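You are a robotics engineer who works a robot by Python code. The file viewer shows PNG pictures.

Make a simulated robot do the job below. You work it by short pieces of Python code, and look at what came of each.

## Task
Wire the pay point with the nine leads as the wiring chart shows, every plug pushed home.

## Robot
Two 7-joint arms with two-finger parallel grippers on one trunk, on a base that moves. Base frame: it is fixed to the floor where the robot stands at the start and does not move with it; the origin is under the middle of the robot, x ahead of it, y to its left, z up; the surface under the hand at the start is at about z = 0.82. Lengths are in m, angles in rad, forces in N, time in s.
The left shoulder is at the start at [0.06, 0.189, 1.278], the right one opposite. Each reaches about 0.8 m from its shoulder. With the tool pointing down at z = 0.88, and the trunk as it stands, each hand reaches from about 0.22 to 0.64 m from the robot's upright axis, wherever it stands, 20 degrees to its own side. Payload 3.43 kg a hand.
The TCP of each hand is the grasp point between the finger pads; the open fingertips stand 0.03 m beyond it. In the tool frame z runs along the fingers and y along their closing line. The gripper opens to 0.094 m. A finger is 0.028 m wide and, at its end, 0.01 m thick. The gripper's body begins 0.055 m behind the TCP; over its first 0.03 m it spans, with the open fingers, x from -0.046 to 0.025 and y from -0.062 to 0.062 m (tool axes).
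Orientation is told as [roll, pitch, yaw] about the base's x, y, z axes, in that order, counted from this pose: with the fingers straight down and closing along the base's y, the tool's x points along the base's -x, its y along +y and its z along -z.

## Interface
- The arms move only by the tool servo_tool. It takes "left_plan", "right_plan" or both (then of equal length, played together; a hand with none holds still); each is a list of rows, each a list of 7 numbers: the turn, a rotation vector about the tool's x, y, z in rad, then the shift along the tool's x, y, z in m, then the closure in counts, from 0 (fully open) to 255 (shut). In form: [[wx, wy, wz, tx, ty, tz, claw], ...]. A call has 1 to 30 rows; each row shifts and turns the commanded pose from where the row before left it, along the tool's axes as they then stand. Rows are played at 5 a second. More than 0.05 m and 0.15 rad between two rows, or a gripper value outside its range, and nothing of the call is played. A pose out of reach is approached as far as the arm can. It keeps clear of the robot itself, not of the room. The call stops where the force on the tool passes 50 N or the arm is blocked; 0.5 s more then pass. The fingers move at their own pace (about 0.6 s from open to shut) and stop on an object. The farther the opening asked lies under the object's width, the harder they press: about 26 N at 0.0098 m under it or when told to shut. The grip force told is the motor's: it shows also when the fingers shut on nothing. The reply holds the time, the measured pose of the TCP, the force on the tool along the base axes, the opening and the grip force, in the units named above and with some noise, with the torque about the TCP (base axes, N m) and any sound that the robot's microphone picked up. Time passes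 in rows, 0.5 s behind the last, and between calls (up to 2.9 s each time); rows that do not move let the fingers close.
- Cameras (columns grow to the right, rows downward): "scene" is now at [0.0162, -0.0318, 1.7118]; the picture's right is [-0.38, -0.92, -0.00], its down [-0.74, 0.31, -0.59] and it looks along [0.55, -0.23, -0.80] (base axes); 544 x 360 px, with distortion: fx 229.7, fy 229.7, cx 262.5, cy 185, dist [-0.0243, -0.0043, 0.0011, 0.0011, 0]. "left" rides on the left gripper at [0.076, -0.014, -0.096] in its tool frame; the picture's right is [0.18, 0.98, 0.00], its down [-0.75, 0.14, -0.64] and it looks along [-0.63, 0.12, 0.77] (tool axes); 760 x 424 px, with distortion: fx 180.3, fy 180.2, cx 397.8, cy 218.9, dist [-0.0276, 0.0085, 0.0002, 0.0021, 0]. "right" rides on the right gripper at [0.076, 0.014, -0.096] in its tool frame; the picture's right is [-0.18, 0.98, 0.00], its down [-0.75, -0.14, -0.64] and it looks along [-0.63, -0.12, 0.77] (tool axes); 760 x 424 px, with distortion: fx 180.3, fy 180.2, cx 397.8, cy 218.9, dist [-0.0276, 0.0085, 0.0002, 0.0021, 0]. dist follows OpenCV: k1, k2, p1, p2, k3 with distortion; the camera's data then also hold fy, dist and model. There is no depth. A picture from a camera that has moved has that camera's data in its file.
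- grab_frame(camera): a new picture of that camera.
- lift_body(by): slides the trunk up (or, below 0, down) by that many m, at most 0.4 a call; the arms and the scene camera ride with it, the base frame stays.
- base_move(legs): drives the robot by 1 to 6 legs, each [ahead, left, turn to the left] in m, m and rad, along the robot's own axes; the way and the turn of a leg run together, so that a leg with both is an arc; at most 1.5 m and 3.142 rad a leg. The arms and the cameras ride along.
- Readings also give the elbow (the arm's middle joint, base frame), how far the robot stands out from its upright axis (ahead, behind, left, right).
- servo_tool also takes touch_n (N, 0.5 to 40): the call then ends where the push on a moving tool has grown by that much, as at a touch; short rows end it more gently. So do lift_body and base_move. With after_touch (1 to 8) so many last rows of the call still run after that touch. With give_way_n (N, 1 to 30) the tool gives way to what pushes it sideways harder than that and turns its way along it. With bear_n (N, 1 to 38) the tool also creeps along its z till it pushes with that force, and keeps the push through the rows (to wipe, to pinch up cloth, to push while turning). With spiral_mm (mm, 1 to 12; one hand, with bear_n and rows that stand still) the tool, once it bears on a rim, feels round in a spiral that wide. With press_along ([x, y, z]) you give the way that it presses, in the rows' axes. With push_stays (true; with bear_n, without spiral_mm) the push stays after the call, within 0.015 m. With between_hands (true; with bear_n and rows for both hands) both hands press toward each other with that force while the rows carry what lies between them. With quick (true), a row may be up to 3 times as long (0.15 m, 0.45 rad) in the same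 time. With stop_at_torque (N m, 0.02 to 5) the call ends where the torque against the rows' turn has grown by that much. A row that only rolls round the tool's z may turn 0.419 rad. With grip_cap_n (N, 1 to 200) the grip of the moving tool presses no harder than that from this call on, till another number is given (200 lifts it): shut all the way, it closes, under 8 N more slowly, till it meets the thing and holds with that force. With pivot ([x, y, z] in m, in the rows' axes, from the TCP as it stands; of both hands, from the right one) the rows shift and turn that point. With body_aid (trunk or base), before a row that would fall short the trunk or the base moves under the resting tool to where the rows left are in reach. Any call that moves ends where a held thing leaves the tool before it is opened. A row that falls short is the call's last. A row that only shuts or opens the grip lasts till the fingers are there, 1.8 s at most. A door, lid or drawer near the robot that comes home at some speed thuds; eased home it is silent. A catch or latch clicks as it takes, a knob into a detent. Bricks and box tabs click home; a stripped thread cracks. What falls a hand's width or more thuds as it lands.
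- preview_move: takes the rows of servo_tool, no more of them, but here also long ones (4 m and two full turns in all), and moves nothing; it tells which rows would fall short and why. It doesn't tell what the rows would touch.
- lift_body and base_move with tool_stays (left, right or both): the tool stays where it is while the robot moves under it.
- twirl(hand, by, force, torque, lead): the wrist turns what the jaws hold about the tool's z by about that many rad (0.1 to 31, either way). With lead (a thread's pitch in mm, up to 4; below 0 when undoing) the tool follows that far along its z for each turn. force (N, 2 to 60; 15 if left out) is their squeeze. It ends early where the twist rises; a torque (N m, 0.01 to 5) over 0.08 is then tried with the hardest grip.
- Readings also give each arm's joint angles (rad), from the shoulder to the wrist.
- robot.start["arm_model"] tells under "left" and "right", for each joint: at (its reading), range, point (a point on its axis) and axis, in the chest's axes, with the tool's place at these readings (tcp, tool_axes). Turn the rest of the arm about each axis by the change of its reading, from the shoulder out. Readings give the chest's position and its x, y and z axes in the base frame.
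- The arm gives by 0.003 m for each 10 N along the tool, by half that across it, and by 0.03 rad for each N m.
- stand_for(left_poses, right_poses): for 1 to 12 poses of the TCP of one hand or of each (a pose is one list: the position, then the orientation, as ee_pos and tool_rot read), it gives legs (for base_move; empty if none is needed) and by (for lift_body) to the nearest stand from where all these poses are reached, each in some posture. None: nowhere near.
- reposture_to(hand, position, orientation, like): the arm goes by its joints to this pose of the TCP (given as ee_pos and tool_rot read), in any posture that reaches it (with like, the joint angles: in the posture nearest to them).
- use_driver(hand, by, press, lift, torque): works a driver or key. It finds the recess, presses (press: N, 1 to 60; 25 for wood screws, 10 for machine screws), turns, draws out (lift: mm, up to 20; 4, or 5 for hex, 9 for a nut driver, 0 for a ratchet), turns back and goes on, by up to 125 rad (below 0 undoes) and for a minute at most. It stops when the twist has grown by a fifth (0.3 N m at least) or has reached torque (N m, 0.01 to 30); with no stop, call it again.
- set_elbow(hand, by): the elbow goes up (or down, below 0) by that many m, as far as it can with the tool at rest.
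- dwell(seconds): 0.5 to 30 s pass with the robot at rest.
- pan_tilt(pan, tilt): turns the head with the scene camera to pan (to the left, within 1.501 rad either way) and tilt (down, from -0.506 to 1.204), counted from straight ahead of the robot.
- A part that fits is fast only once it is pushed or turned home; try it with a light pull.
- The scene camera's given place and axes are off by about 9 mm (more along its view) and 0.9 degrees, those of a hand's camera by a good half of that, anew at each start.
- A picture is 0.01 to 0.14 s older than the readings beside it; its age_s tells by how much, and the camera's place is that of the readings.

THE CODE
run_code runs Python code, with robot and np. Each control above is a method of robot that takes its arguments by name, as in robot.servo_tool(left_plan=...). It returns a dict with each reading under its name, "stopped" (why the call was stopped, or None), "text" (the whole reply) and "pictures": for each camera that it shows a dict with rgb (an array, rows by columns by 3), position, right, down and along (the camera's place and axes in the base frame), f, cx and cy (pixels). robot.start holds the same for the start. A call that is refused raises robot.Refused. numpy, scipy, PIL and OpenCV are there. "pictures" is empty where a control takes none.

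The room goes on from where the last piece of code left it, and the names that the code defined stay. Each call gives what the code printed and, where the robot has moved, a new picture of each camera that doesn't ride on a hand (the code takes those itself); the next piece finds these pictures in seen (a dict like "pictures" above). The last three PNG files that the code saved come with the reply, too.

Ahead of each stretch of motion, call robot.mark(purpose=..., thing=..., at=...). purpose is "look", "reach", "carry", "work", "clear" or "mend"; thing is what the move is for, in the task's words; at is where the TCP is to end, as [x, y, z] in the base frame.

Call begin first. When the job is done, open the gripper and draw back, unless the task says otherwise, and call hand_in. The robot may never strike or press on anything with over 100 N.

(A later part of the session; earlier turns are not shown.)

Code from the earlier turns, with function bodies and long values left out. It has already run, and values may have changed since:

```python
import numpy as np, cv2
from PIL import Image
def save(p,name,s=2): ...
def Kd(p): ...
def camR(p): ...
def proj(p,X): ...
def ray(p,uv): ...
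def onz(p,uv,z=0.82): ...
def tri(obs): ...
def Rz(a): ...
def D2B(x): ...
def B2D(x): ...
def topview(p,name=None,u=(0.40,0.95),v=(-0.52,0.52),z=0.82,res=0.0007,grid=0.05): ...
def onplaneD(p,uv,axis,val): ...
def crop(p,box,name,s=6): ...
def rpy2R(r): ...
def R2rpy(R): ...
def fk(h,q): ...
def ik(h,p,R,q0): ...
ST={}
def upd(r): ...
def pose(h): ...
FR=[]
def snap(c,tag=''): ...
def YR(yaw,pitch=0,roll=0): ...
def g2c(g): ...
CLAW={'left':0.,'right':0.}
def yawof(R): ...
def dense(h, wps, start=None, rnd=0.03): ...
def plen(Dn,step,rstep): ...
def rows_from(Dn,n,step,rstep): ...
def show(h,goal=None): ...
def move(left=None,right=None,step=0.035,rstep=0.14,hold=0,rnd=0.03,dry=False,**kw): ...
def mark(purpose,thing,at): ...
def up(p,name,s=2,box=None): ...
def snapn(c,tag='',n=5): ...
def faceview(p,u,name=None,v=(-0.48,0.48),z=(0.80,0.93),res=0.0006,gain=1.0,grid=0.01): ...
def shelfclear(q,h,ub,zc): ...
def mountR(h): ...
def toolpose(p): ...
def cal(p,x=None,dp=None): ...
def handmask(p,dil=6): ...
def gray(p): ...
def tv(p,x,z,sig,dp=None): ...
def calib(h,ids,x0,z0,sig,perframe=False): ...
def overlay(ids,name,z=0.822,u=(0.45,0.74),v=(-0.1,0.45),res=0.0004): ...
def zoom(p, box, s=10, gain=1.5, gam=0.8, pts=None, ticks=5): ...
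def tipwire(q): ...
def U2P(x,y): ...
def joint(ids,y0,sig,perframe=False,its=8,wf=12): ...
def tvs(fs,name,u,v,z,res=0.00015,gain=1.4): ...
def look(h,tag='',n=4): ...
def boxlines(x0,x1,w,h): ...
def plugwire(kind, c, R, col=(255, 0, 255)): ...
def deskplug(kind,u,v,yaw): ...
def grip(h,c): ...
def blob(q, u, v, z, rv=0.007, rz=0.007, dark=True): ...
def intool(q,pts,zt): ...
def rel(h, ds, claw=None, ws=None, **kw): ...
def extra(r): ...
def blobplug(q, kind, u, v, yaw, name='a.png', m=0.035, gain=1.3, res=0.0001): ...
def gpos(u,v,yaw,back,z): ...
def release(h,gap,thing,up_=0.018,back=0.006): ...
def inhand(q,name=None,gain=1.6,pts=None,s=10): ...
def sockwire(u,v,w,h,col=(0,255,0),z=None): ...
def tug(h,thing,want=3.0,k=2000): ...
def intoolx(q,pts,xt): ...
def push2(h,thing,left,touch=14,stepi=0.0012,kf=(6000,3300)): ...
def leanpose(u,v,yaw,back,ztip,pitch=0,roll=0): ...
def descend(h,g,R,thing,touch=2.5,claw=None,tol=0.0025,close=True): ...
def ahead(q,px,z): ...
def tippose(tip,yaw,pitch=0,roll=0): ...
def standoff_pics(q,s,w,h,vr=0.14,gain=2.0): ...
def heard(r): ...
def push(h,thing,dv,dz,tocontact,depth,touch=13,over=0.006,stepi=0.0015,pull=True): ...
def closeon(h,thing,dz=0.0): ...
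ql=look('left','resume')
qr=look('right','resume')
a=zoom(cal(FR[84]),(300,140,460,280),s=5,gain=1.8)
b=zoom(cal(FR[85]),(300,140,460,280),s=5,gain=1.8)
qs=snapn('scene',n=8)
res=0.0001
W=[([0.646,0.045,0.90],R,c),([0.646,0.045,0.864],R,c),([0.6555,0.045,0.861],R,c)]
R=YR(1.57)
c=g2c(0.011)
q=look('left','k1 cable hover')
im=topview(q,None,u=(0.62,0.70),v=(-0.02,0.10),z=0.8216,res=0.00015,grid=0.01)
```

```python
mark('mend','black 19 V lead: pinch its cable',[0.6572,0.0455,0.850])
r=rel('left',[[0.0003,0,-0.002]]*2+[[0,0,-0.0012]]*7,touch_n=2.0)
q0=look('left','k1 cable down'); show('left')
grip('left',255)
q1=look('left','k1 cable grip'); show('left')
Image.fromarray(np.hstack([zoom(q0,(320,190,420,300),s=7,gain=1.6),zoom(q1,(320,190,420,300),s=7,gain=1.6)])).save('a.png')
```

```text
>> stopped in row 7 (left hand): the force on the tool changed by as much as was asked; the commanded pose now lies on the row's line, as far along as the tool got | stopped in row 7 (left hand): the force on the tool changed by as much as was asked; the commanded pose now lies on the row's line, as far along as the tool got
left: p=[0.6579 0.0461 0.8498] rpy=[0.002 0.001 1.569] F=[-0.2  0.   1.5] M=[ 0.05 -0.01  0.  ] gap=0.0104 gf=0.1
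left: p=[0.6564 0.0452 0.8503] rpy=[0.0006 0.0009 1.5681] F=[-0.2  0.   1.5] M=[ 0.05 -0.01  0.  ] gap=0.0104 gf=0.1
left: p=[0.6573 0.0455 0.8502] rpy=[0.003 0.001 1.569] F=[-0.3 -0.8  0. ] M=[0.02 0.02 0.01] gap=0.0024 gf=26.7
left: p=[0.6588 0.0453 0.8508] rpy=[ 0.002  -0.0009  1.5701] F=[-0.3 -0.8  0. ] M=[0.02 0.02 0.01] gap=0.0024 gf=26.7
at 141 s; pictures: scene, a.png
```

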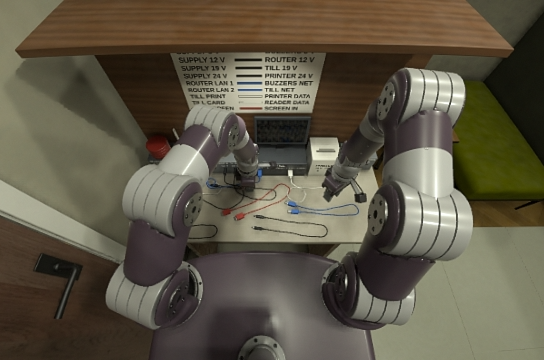

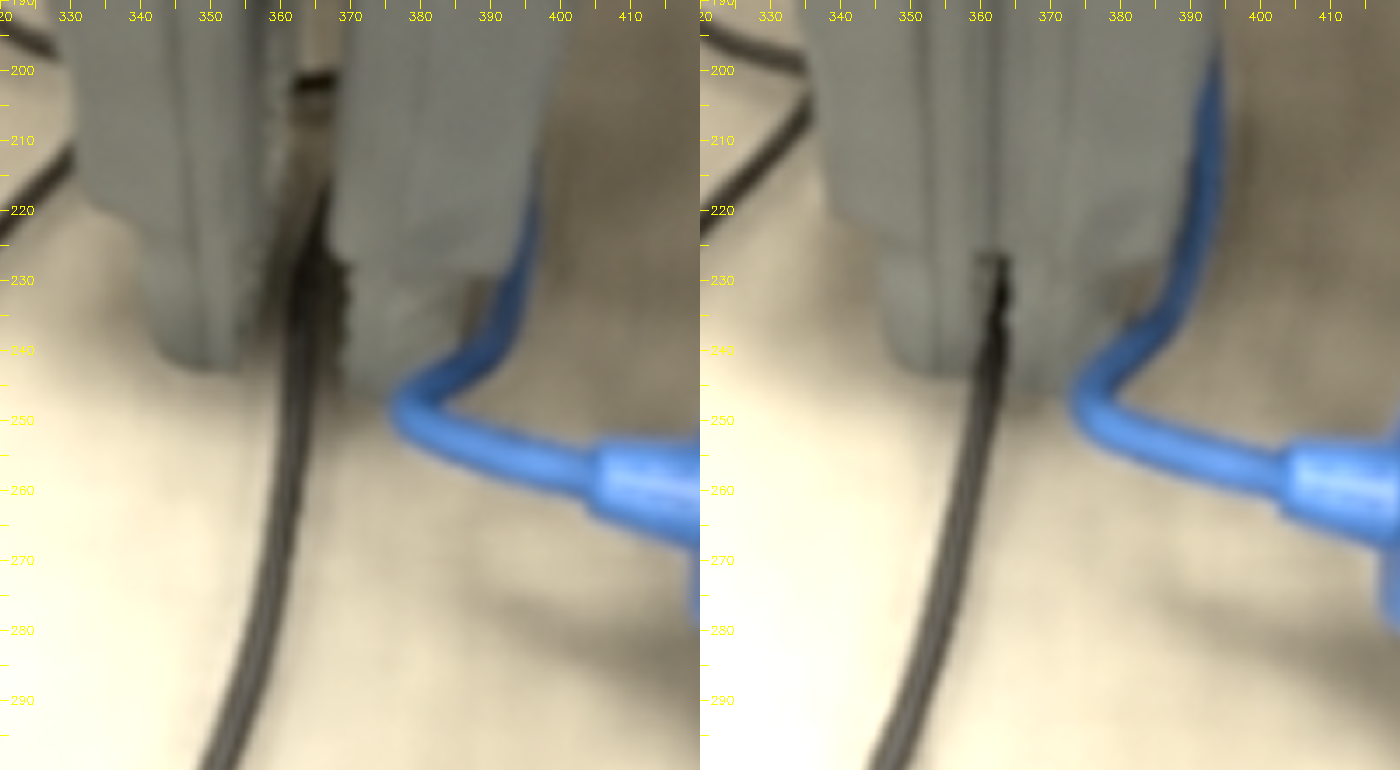

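```python
mark('mend','black 19 V lead: draw its plug out from under the blue loop',[0.63,-0.115,0.885])
r=move(left=[([0.645,0.028,0.868],YR(1.57),255),([0.637,-0.05,0.892],YR(1.42),255),([0.63,-0.115,0.888],YR(1.15),255)],step=0.015,rnd=0.015,touch_n=6)
q=look('left','k1 drawn'); show('left'); qr=look('right','k1 drawn'); qs=snapn('scene',n=4)
up(q,'a.png')
im=topview(qs,None,u=(0.50,0.78),v=(-0.22,0.46),z=0.825,res=0.00045,grid=0.02); Image.fromarray(np.clip(im*1.3,0,255).astype(np.uint8)).save('b.png')
Image.fromarray(zoom(qr,(100,90,360,260),s=6,gain=1.5)).save('c.png')
```

```text
>> stopped in row 14 (left hand): the force on the tool changed by as much as was asked (hand on the other arm); the commanded pose now lies on the row's line, as far along as the tool got | stopped in row 14 (left hand): the force on the tool changed by as much as was asked (hand on the other arm); the commanded pose now lies on the row's line, as far along as the tool got
left: p=[ 0.6308 -0.1044  0.8877] rpy=[0.005 0.003 1.182] F=[ 0.6  1.2 -1.6] M=[0.02 0.07 0.08] gap=0.0024 gf=26.0 err_mm=[ 0.8 10.6 -0.3]
left: p=[ 0.6301 -0.1052  0.8874] rpy=[0.0035 0.0019 1.1822] F=[ 0.6  1.2 -1.6] M=[0.02 0.07 0.08] gap=0.0024 gf=26.0
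at 149 s; pictures: scene, a.png, b.png, c.png
```

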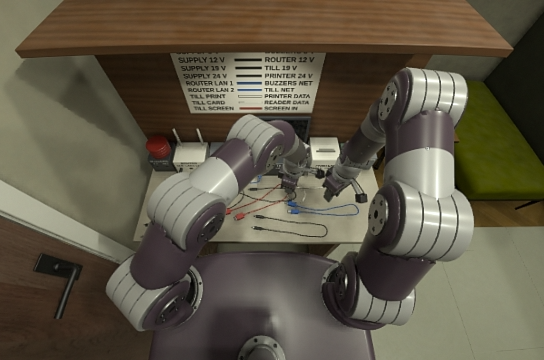

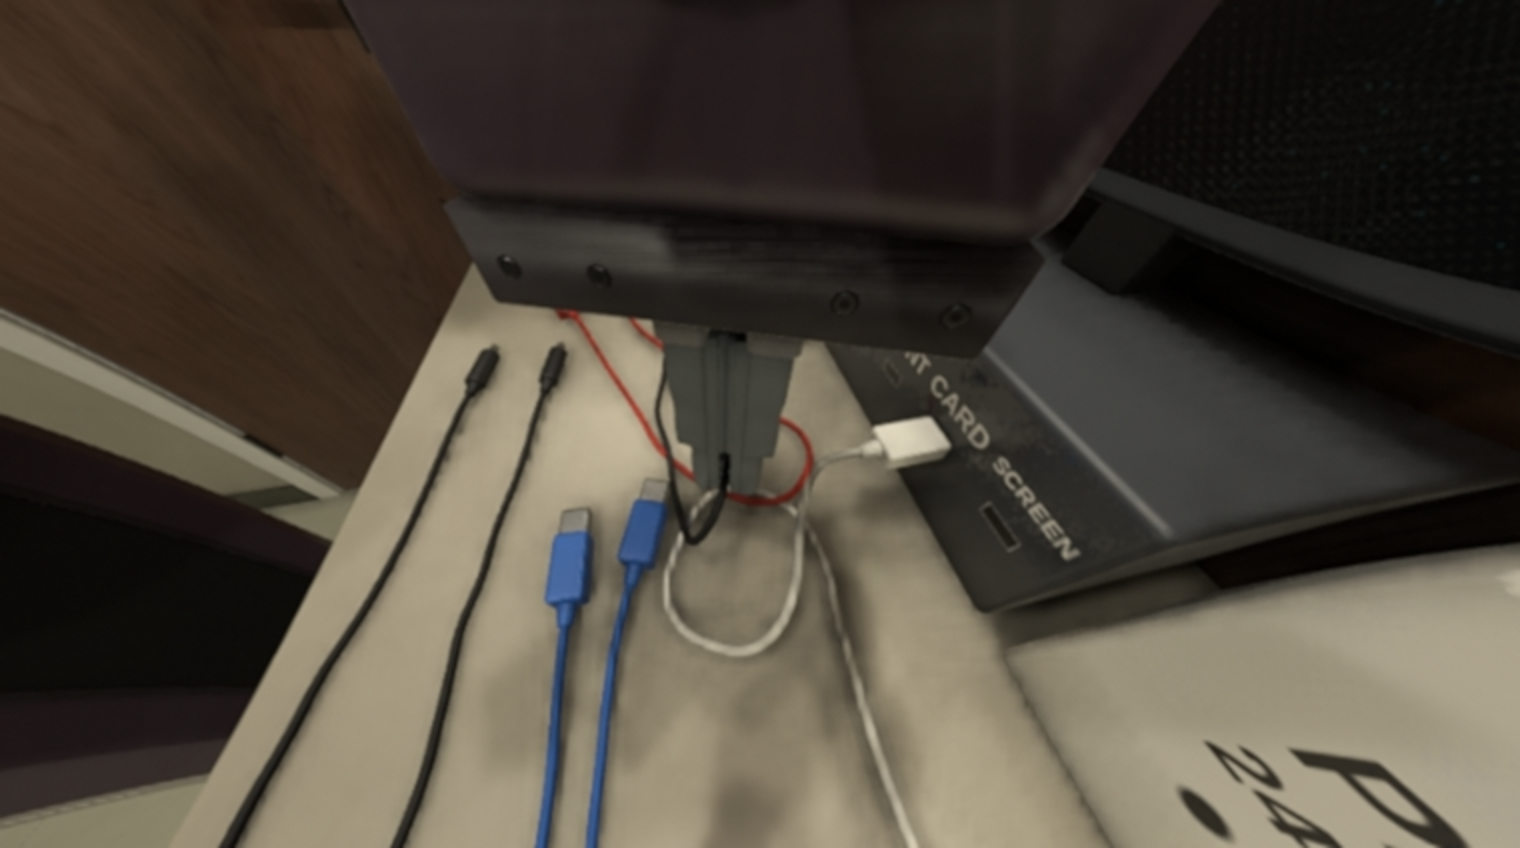

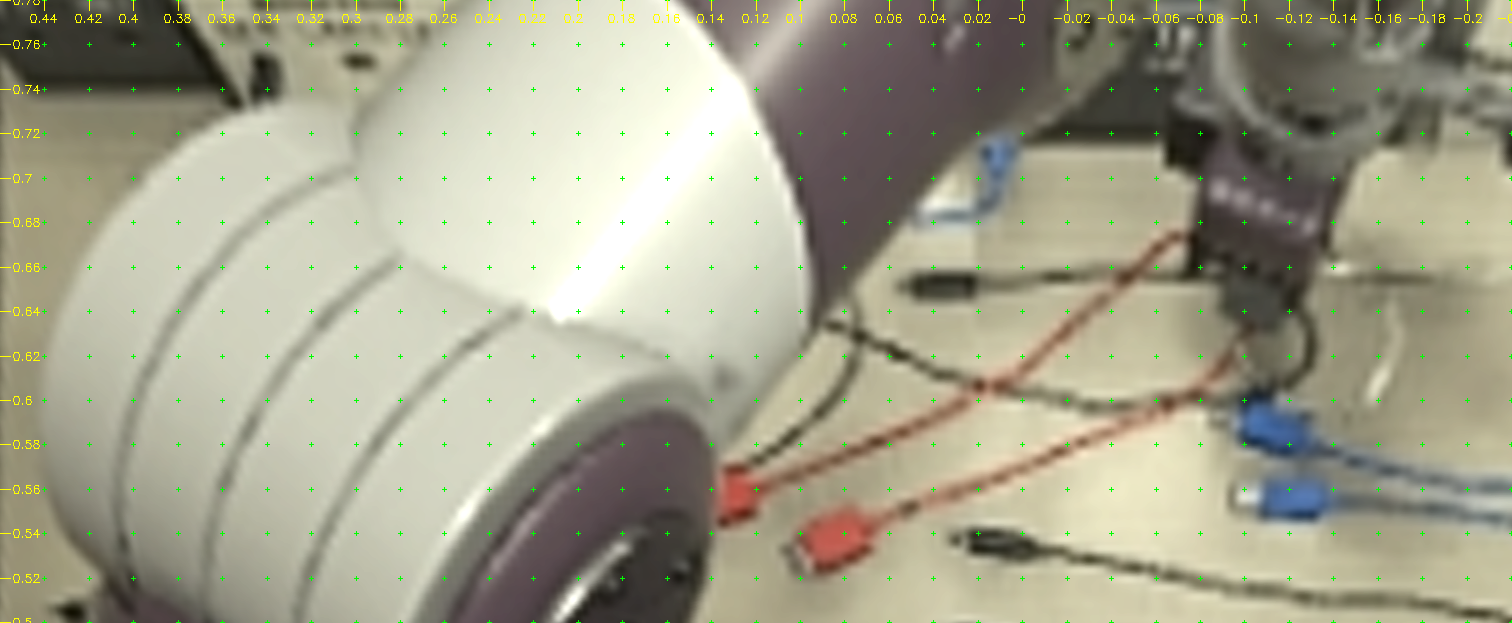

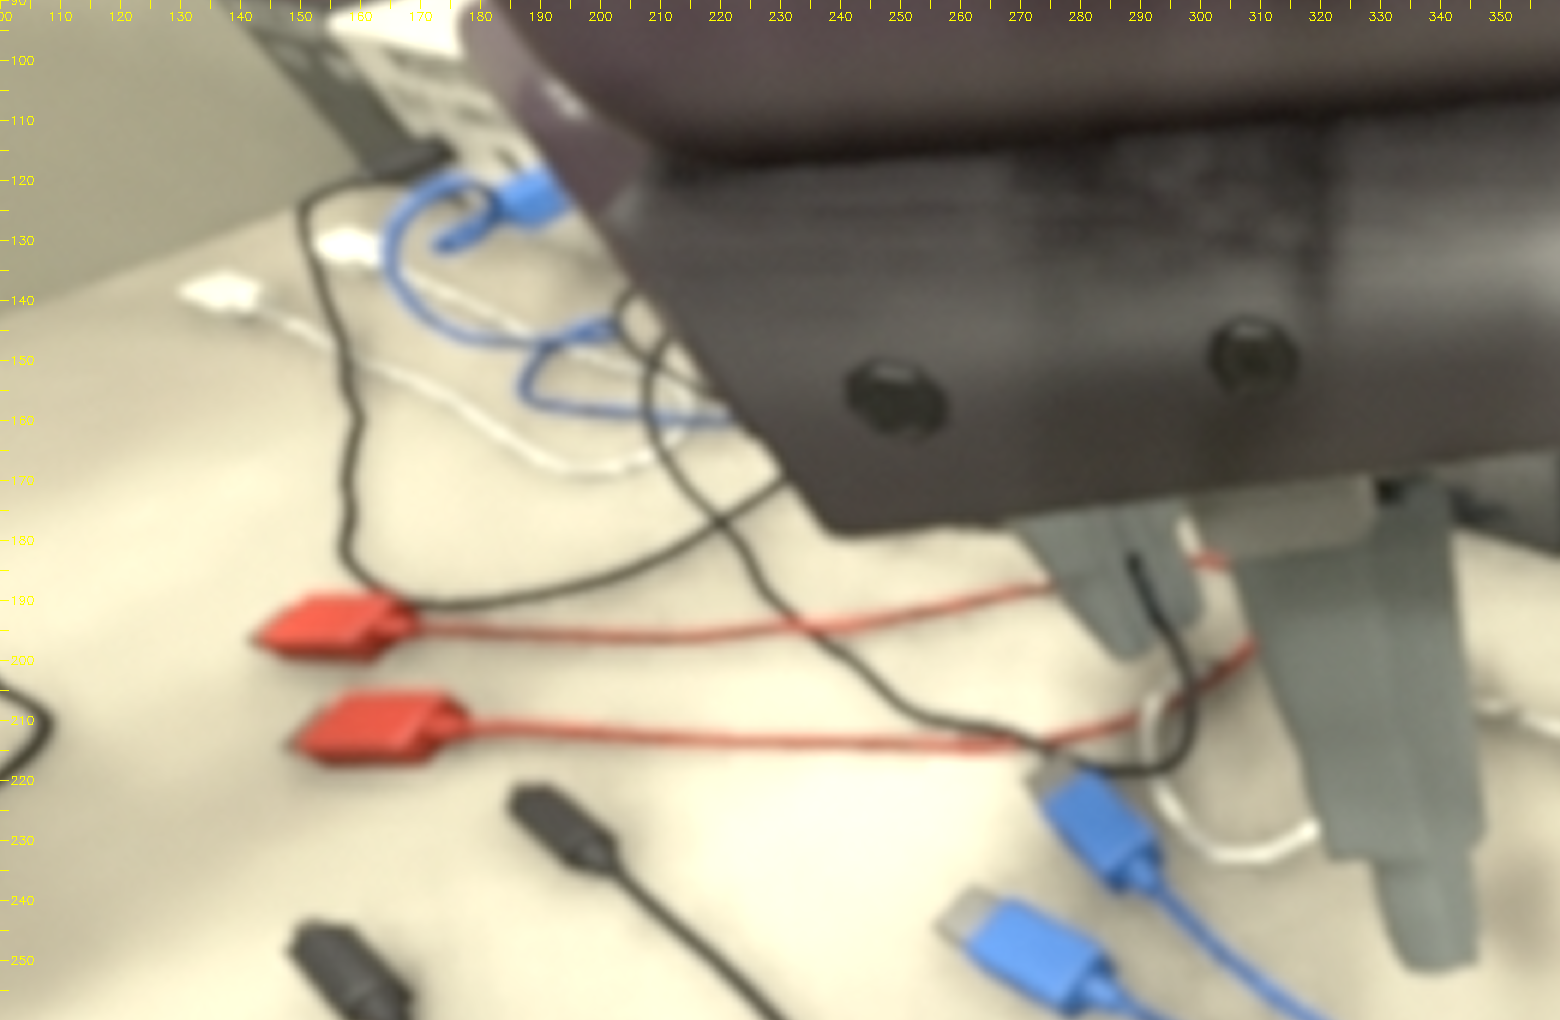

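```python
p,R=pose('left'); c=g2c(0.0178)
mark('reach','black 19 V lead, loose plug',[0.654,0.028,0.8525])
r=move(left=[(p+[0.001,0.004,0.0],R,c),(p+[0.004,0.02,0.008],YR(1.25),c),([0.652,0.012,0.885],YR(1.6),c),([0.654,0.018,0.872],YR(1.6),c)],step=0.022,rnd=0.008)
q=look('left','k1 far hover3'); show('left')
blobplug(q,'black',0.654,0.034,1.6,'a.png',m=0.04,res=0.00012)
up(q,'b.png')
```

```text
left: p=[0.6551 0.0187 0.8743] rpy=[-0.006  0.004  1.588] F=[-2.  -1.4  1.3] M=[-0.07 -0.02 -0.03] gap=0.0175 gf=0.1 err_mm=[1.1 0.7 2.3]
left: p=[0.6542 0.0178 0.8747] rpy=[-0.0029  0.0053  1.5898] F=[-2.  -1.4  1.3] M=[-0.07 -0.02 -0.03] gap=0.0175 gf=0.1
at 151 s; pictures: scene, a.png, b.png
```

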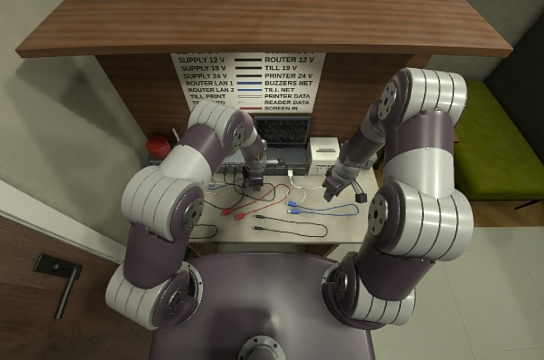

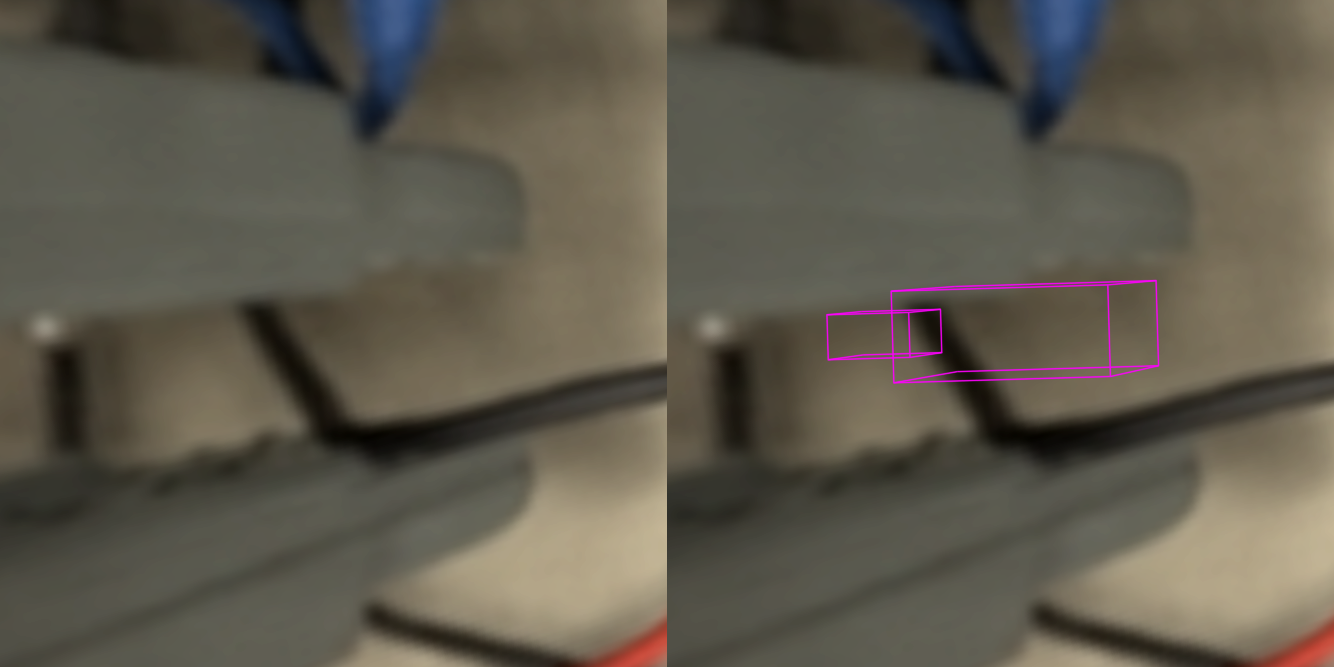

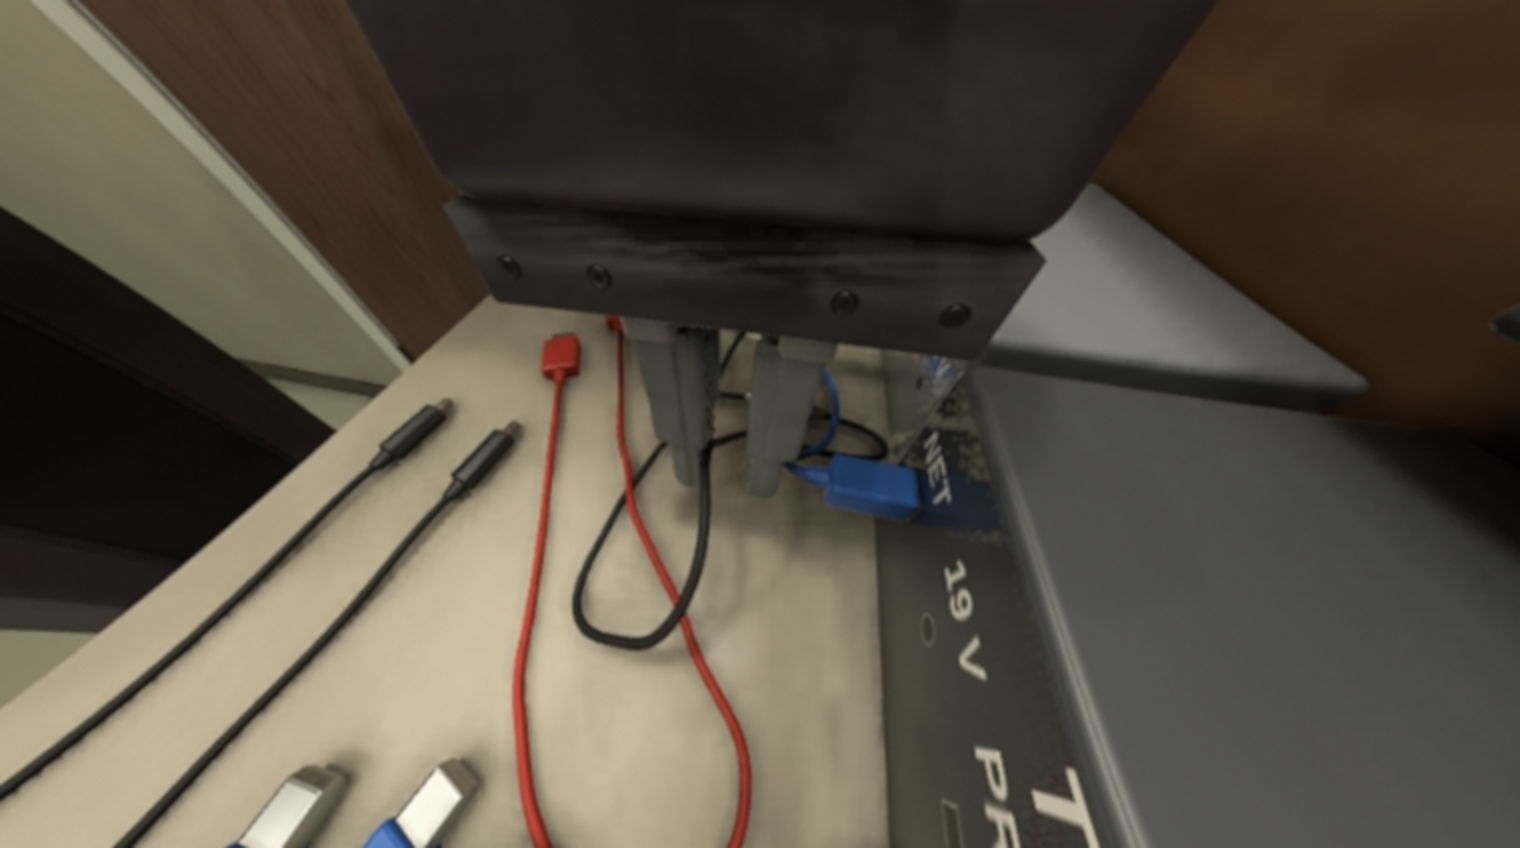

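```python
Image.fromarray(zoom(q,(300,150,470,270),s=9,gain=2.0)).save('a.png')
qr=look('right','k1 stuck'); qs=snapn('scene',n=6)
Image.fromarray(zoom(qr,(140,100,320,230),s=8,gain=1.6)).save('b.png')
im=topview(qs,None,u=(0.55,0.78),v=(-0.16,0.26),z=0.825,res=0.0003,grid=0.02); Image.fromarray(np.clip(im*1.4,0,255).astype(np.uint8)).save('c.png')
```

```text
at 151 s; pictures: a.png, b.png, c.png
```

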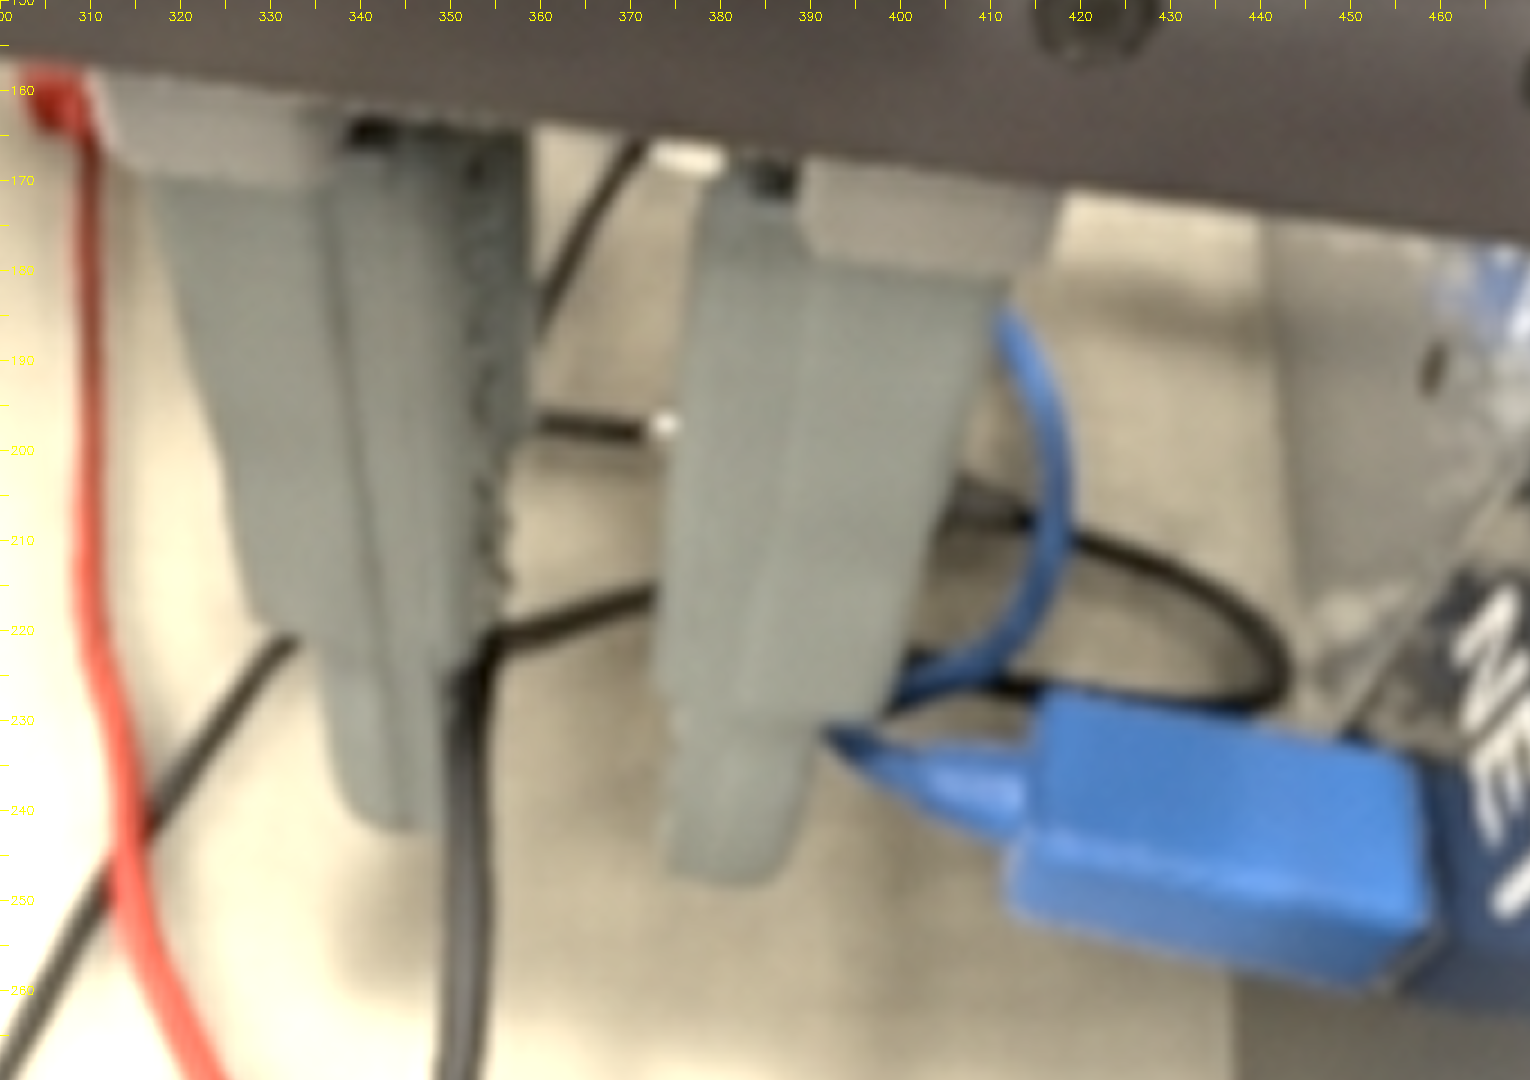

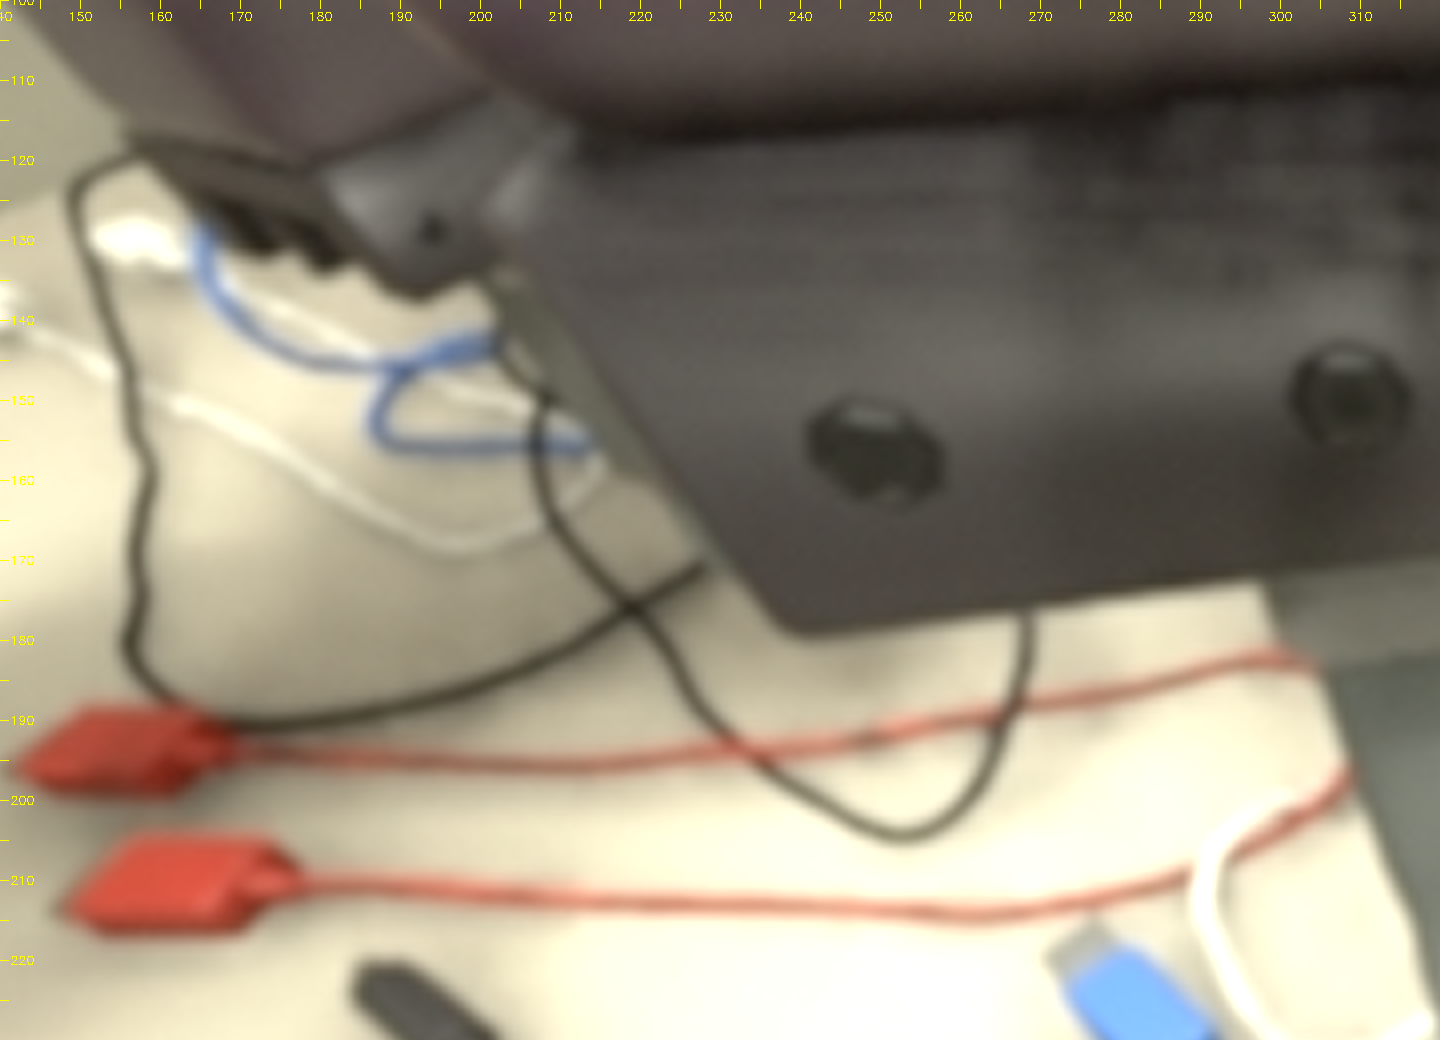

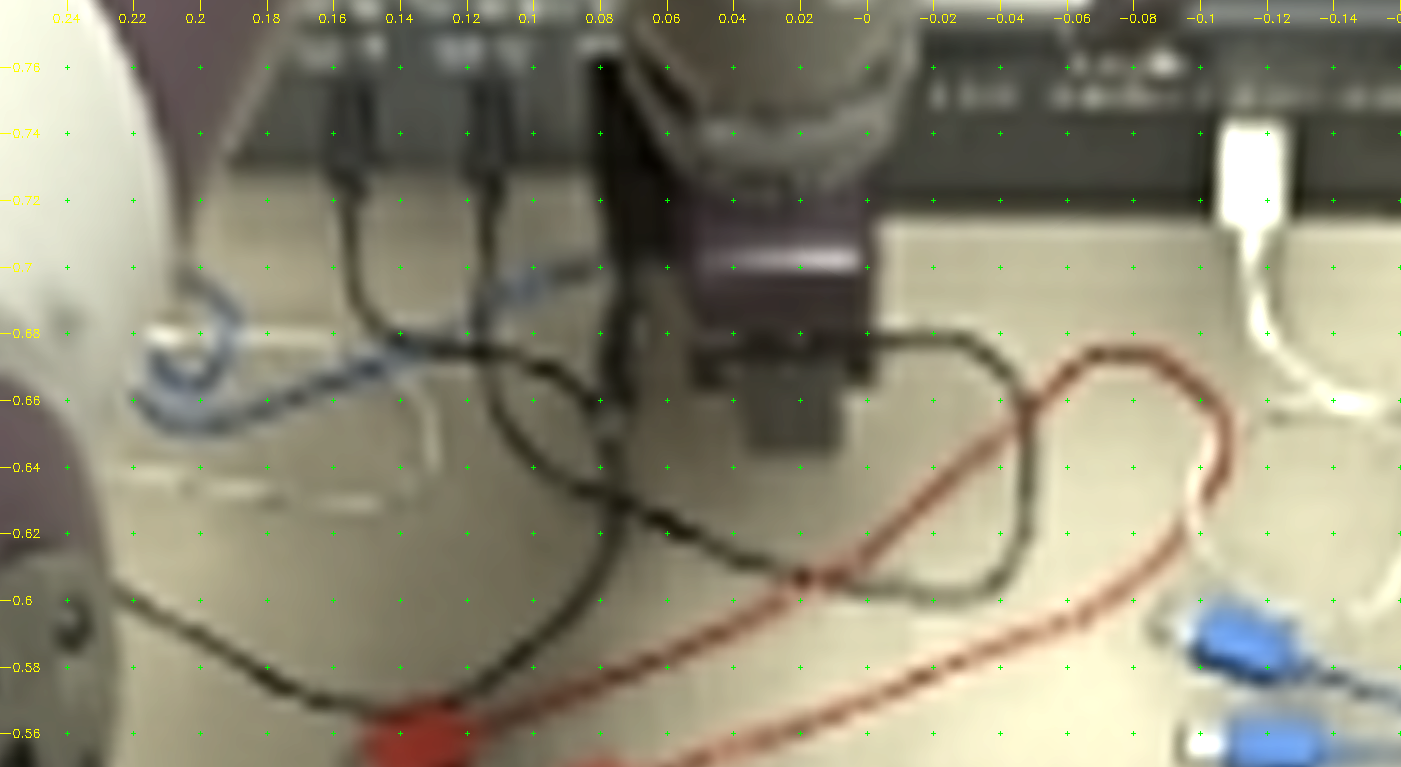

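```python
mark('mend','black 19 V lead: draw its plug into the open again',[0.567,-0.055,0.882])
p,R=pose('left'); c=g2c(0.0005)
r=upd(robot.servo_tool(left_plan=[[0,0,0,*map(float,R.T@np.array([-0.004,0,0])),c],[0,0,0,0,0,0,c]])); CLAW['left']=c; extra(r); show('left')
if ST['left_finger_gap']>0.0012:
    r=move(left=[([0.625,0.008,0.884],YR(1.5),c),([0.59,-0.015,0.886],YR(1.25),c),([0.567,-0.055,0.884],YR(1.05),c)],
           right=[([0.565,-0.30,0.945],YR(0.25),CLAW['right'])],step=0.018,rnd=0.02)
q=look('left','k1 drawn2'); show('left'); qr=look('right','k1 drawn2'); qs=snapn('scene',n=4)
up(q,'a.png')
im=topview(qs,None,u=(0.50,0.78),v=(-0.18,0.26),z=0.825,res=0.00035,grid=0.02); Image.fromarray(np.clip(im*1.3,0,255).astype(np.uint8)).save('b.png')
up(qr,'c.png')
```

```text
left: p=[0.6511 0.0168 0.8725] rpy=[-0.005 -0.002  1.589] F=[-0.1  0.2 -0.2] M=[-0.05  0.02  0.04] gap=0.0033 gf=25.6
left: p=[ 0.5681 -0.0533  0.8854] rpy=[-0.001  0.004  1.049] F=[ 0.6 -0.4 -0.9] M=[ 0.04 -0.01  0.  ] gap=0.0033 gf=26.5 err_mm=[1.1 1.7 1.4]
right: p=[ 0.5634 -0.2996  0.9446] rpy=[-0.004  0.     0.252] F=[1.  0.2 0.2] M=[0.01 0.   0.01] gap=0.0282 gf=0.0 err_mm=[-1.6  0.4 -0.4]
left: p=[ 0.5652 -0.0536  0.8845] rpy=[0.0012 0.0045 1.0529] F=[ 0.6 -0.4 -0.9] M=[ 0.04 -0.01  0.  ] gap=0.0033 gf=26.5
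at 154 s; pictures: scene, a.png, b.png, c.png
```

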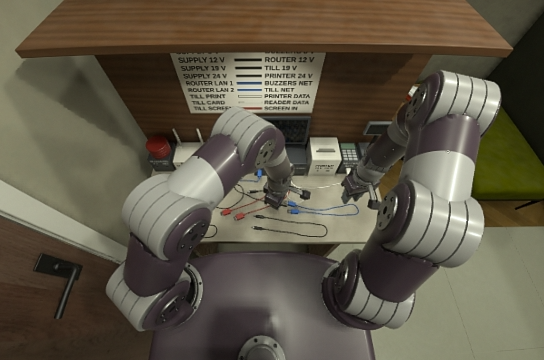

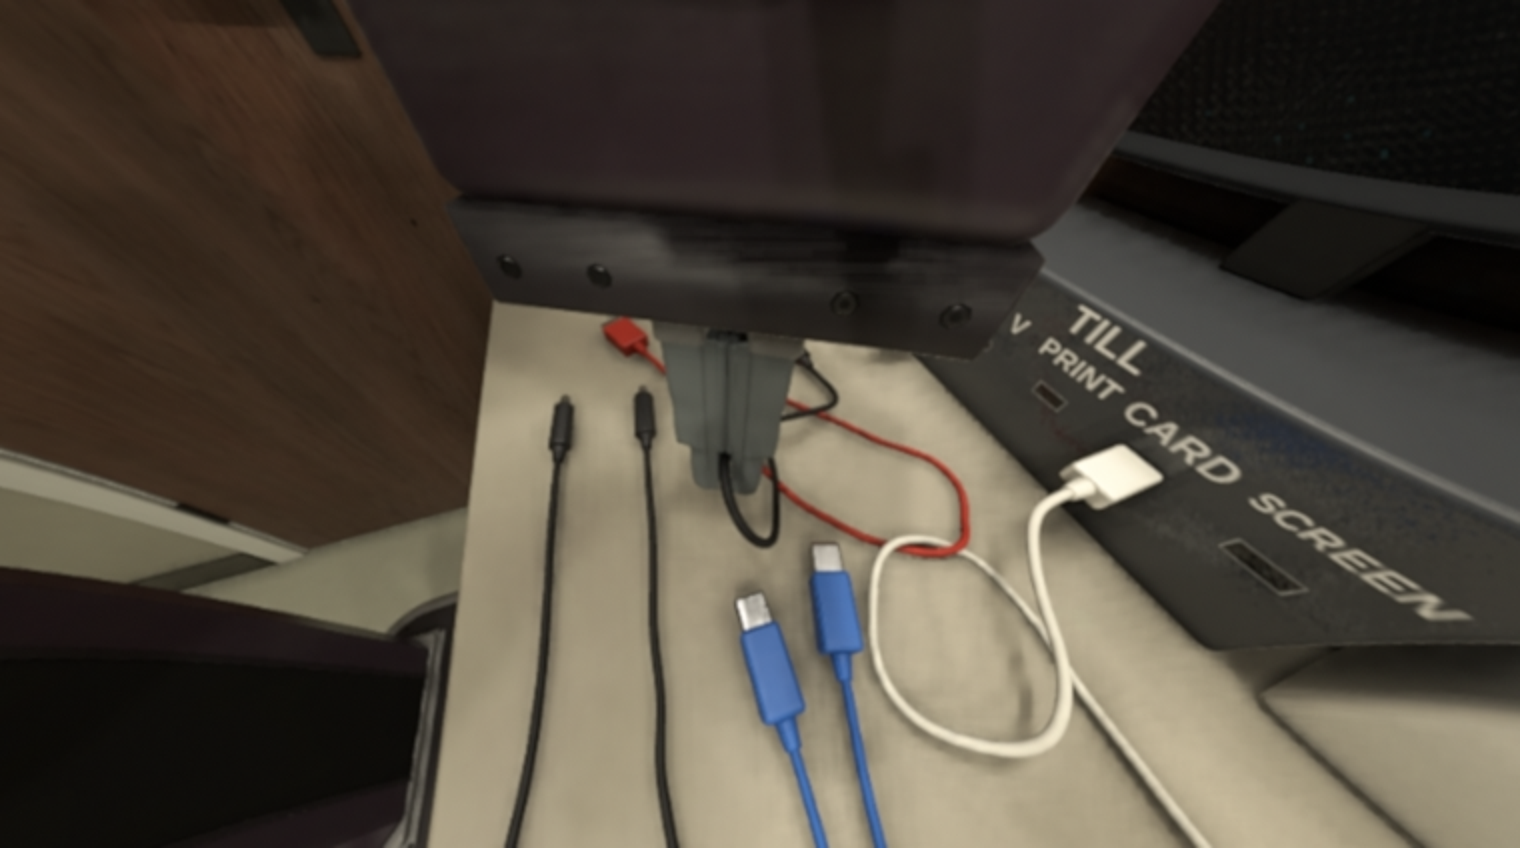

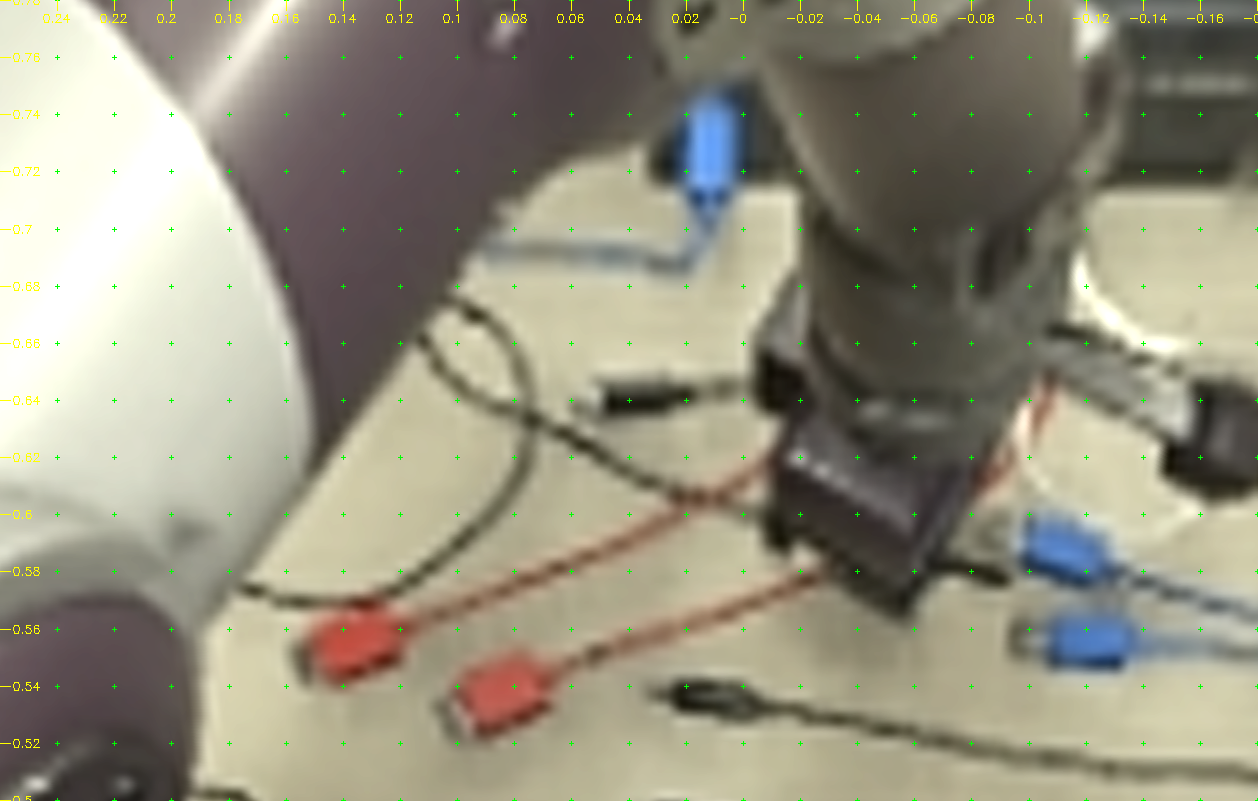

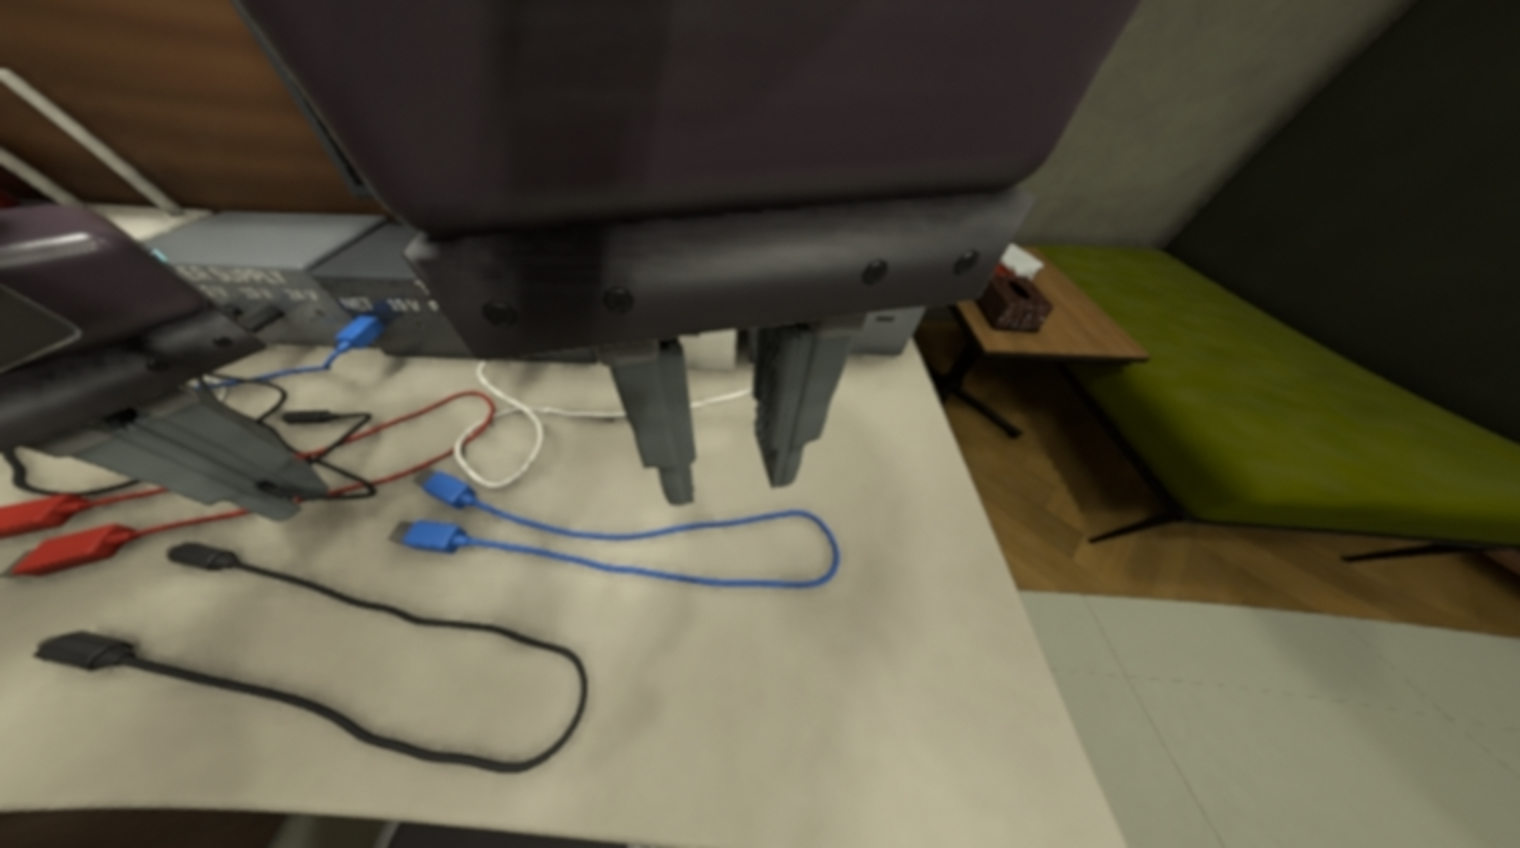

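```python
p,R=pose('left'); c=g2c(0.034)
mark('clear','black 19 V lead cable',p+[0,0,0.03])
r=upd(robot.servo_tool(left_plan=[[0,0,0,0,0,0,c],[0,0,0,0,0,0,c]]+[[0,0,0,*map(float,R.T@np.array([0,0,0.012])),c]]*2)); CLAW['left']=c; extra(r)
q=look('left','k1 let go'); show('left'); qr=look('right','k1 let go')
Image.fromarray(zoom(q,(290,160,490,320),s=7,gain=1.5)).save('a.png')
Image.fromarray(zoom(qr,(60,160,260,300),s=7,gain=1.5)).save('b.png')
```

```text
left: p=[ 0.5684 -0.0546  0.9093] rpy=[0.0004 0.0051 1.051 ] F=[ 0.4 -0.3 -0.5] M=[-0.    0.01  0.  ] gap=0.034 gf=0.0
at 156 s; pictures: scene, a.png, b.png
```

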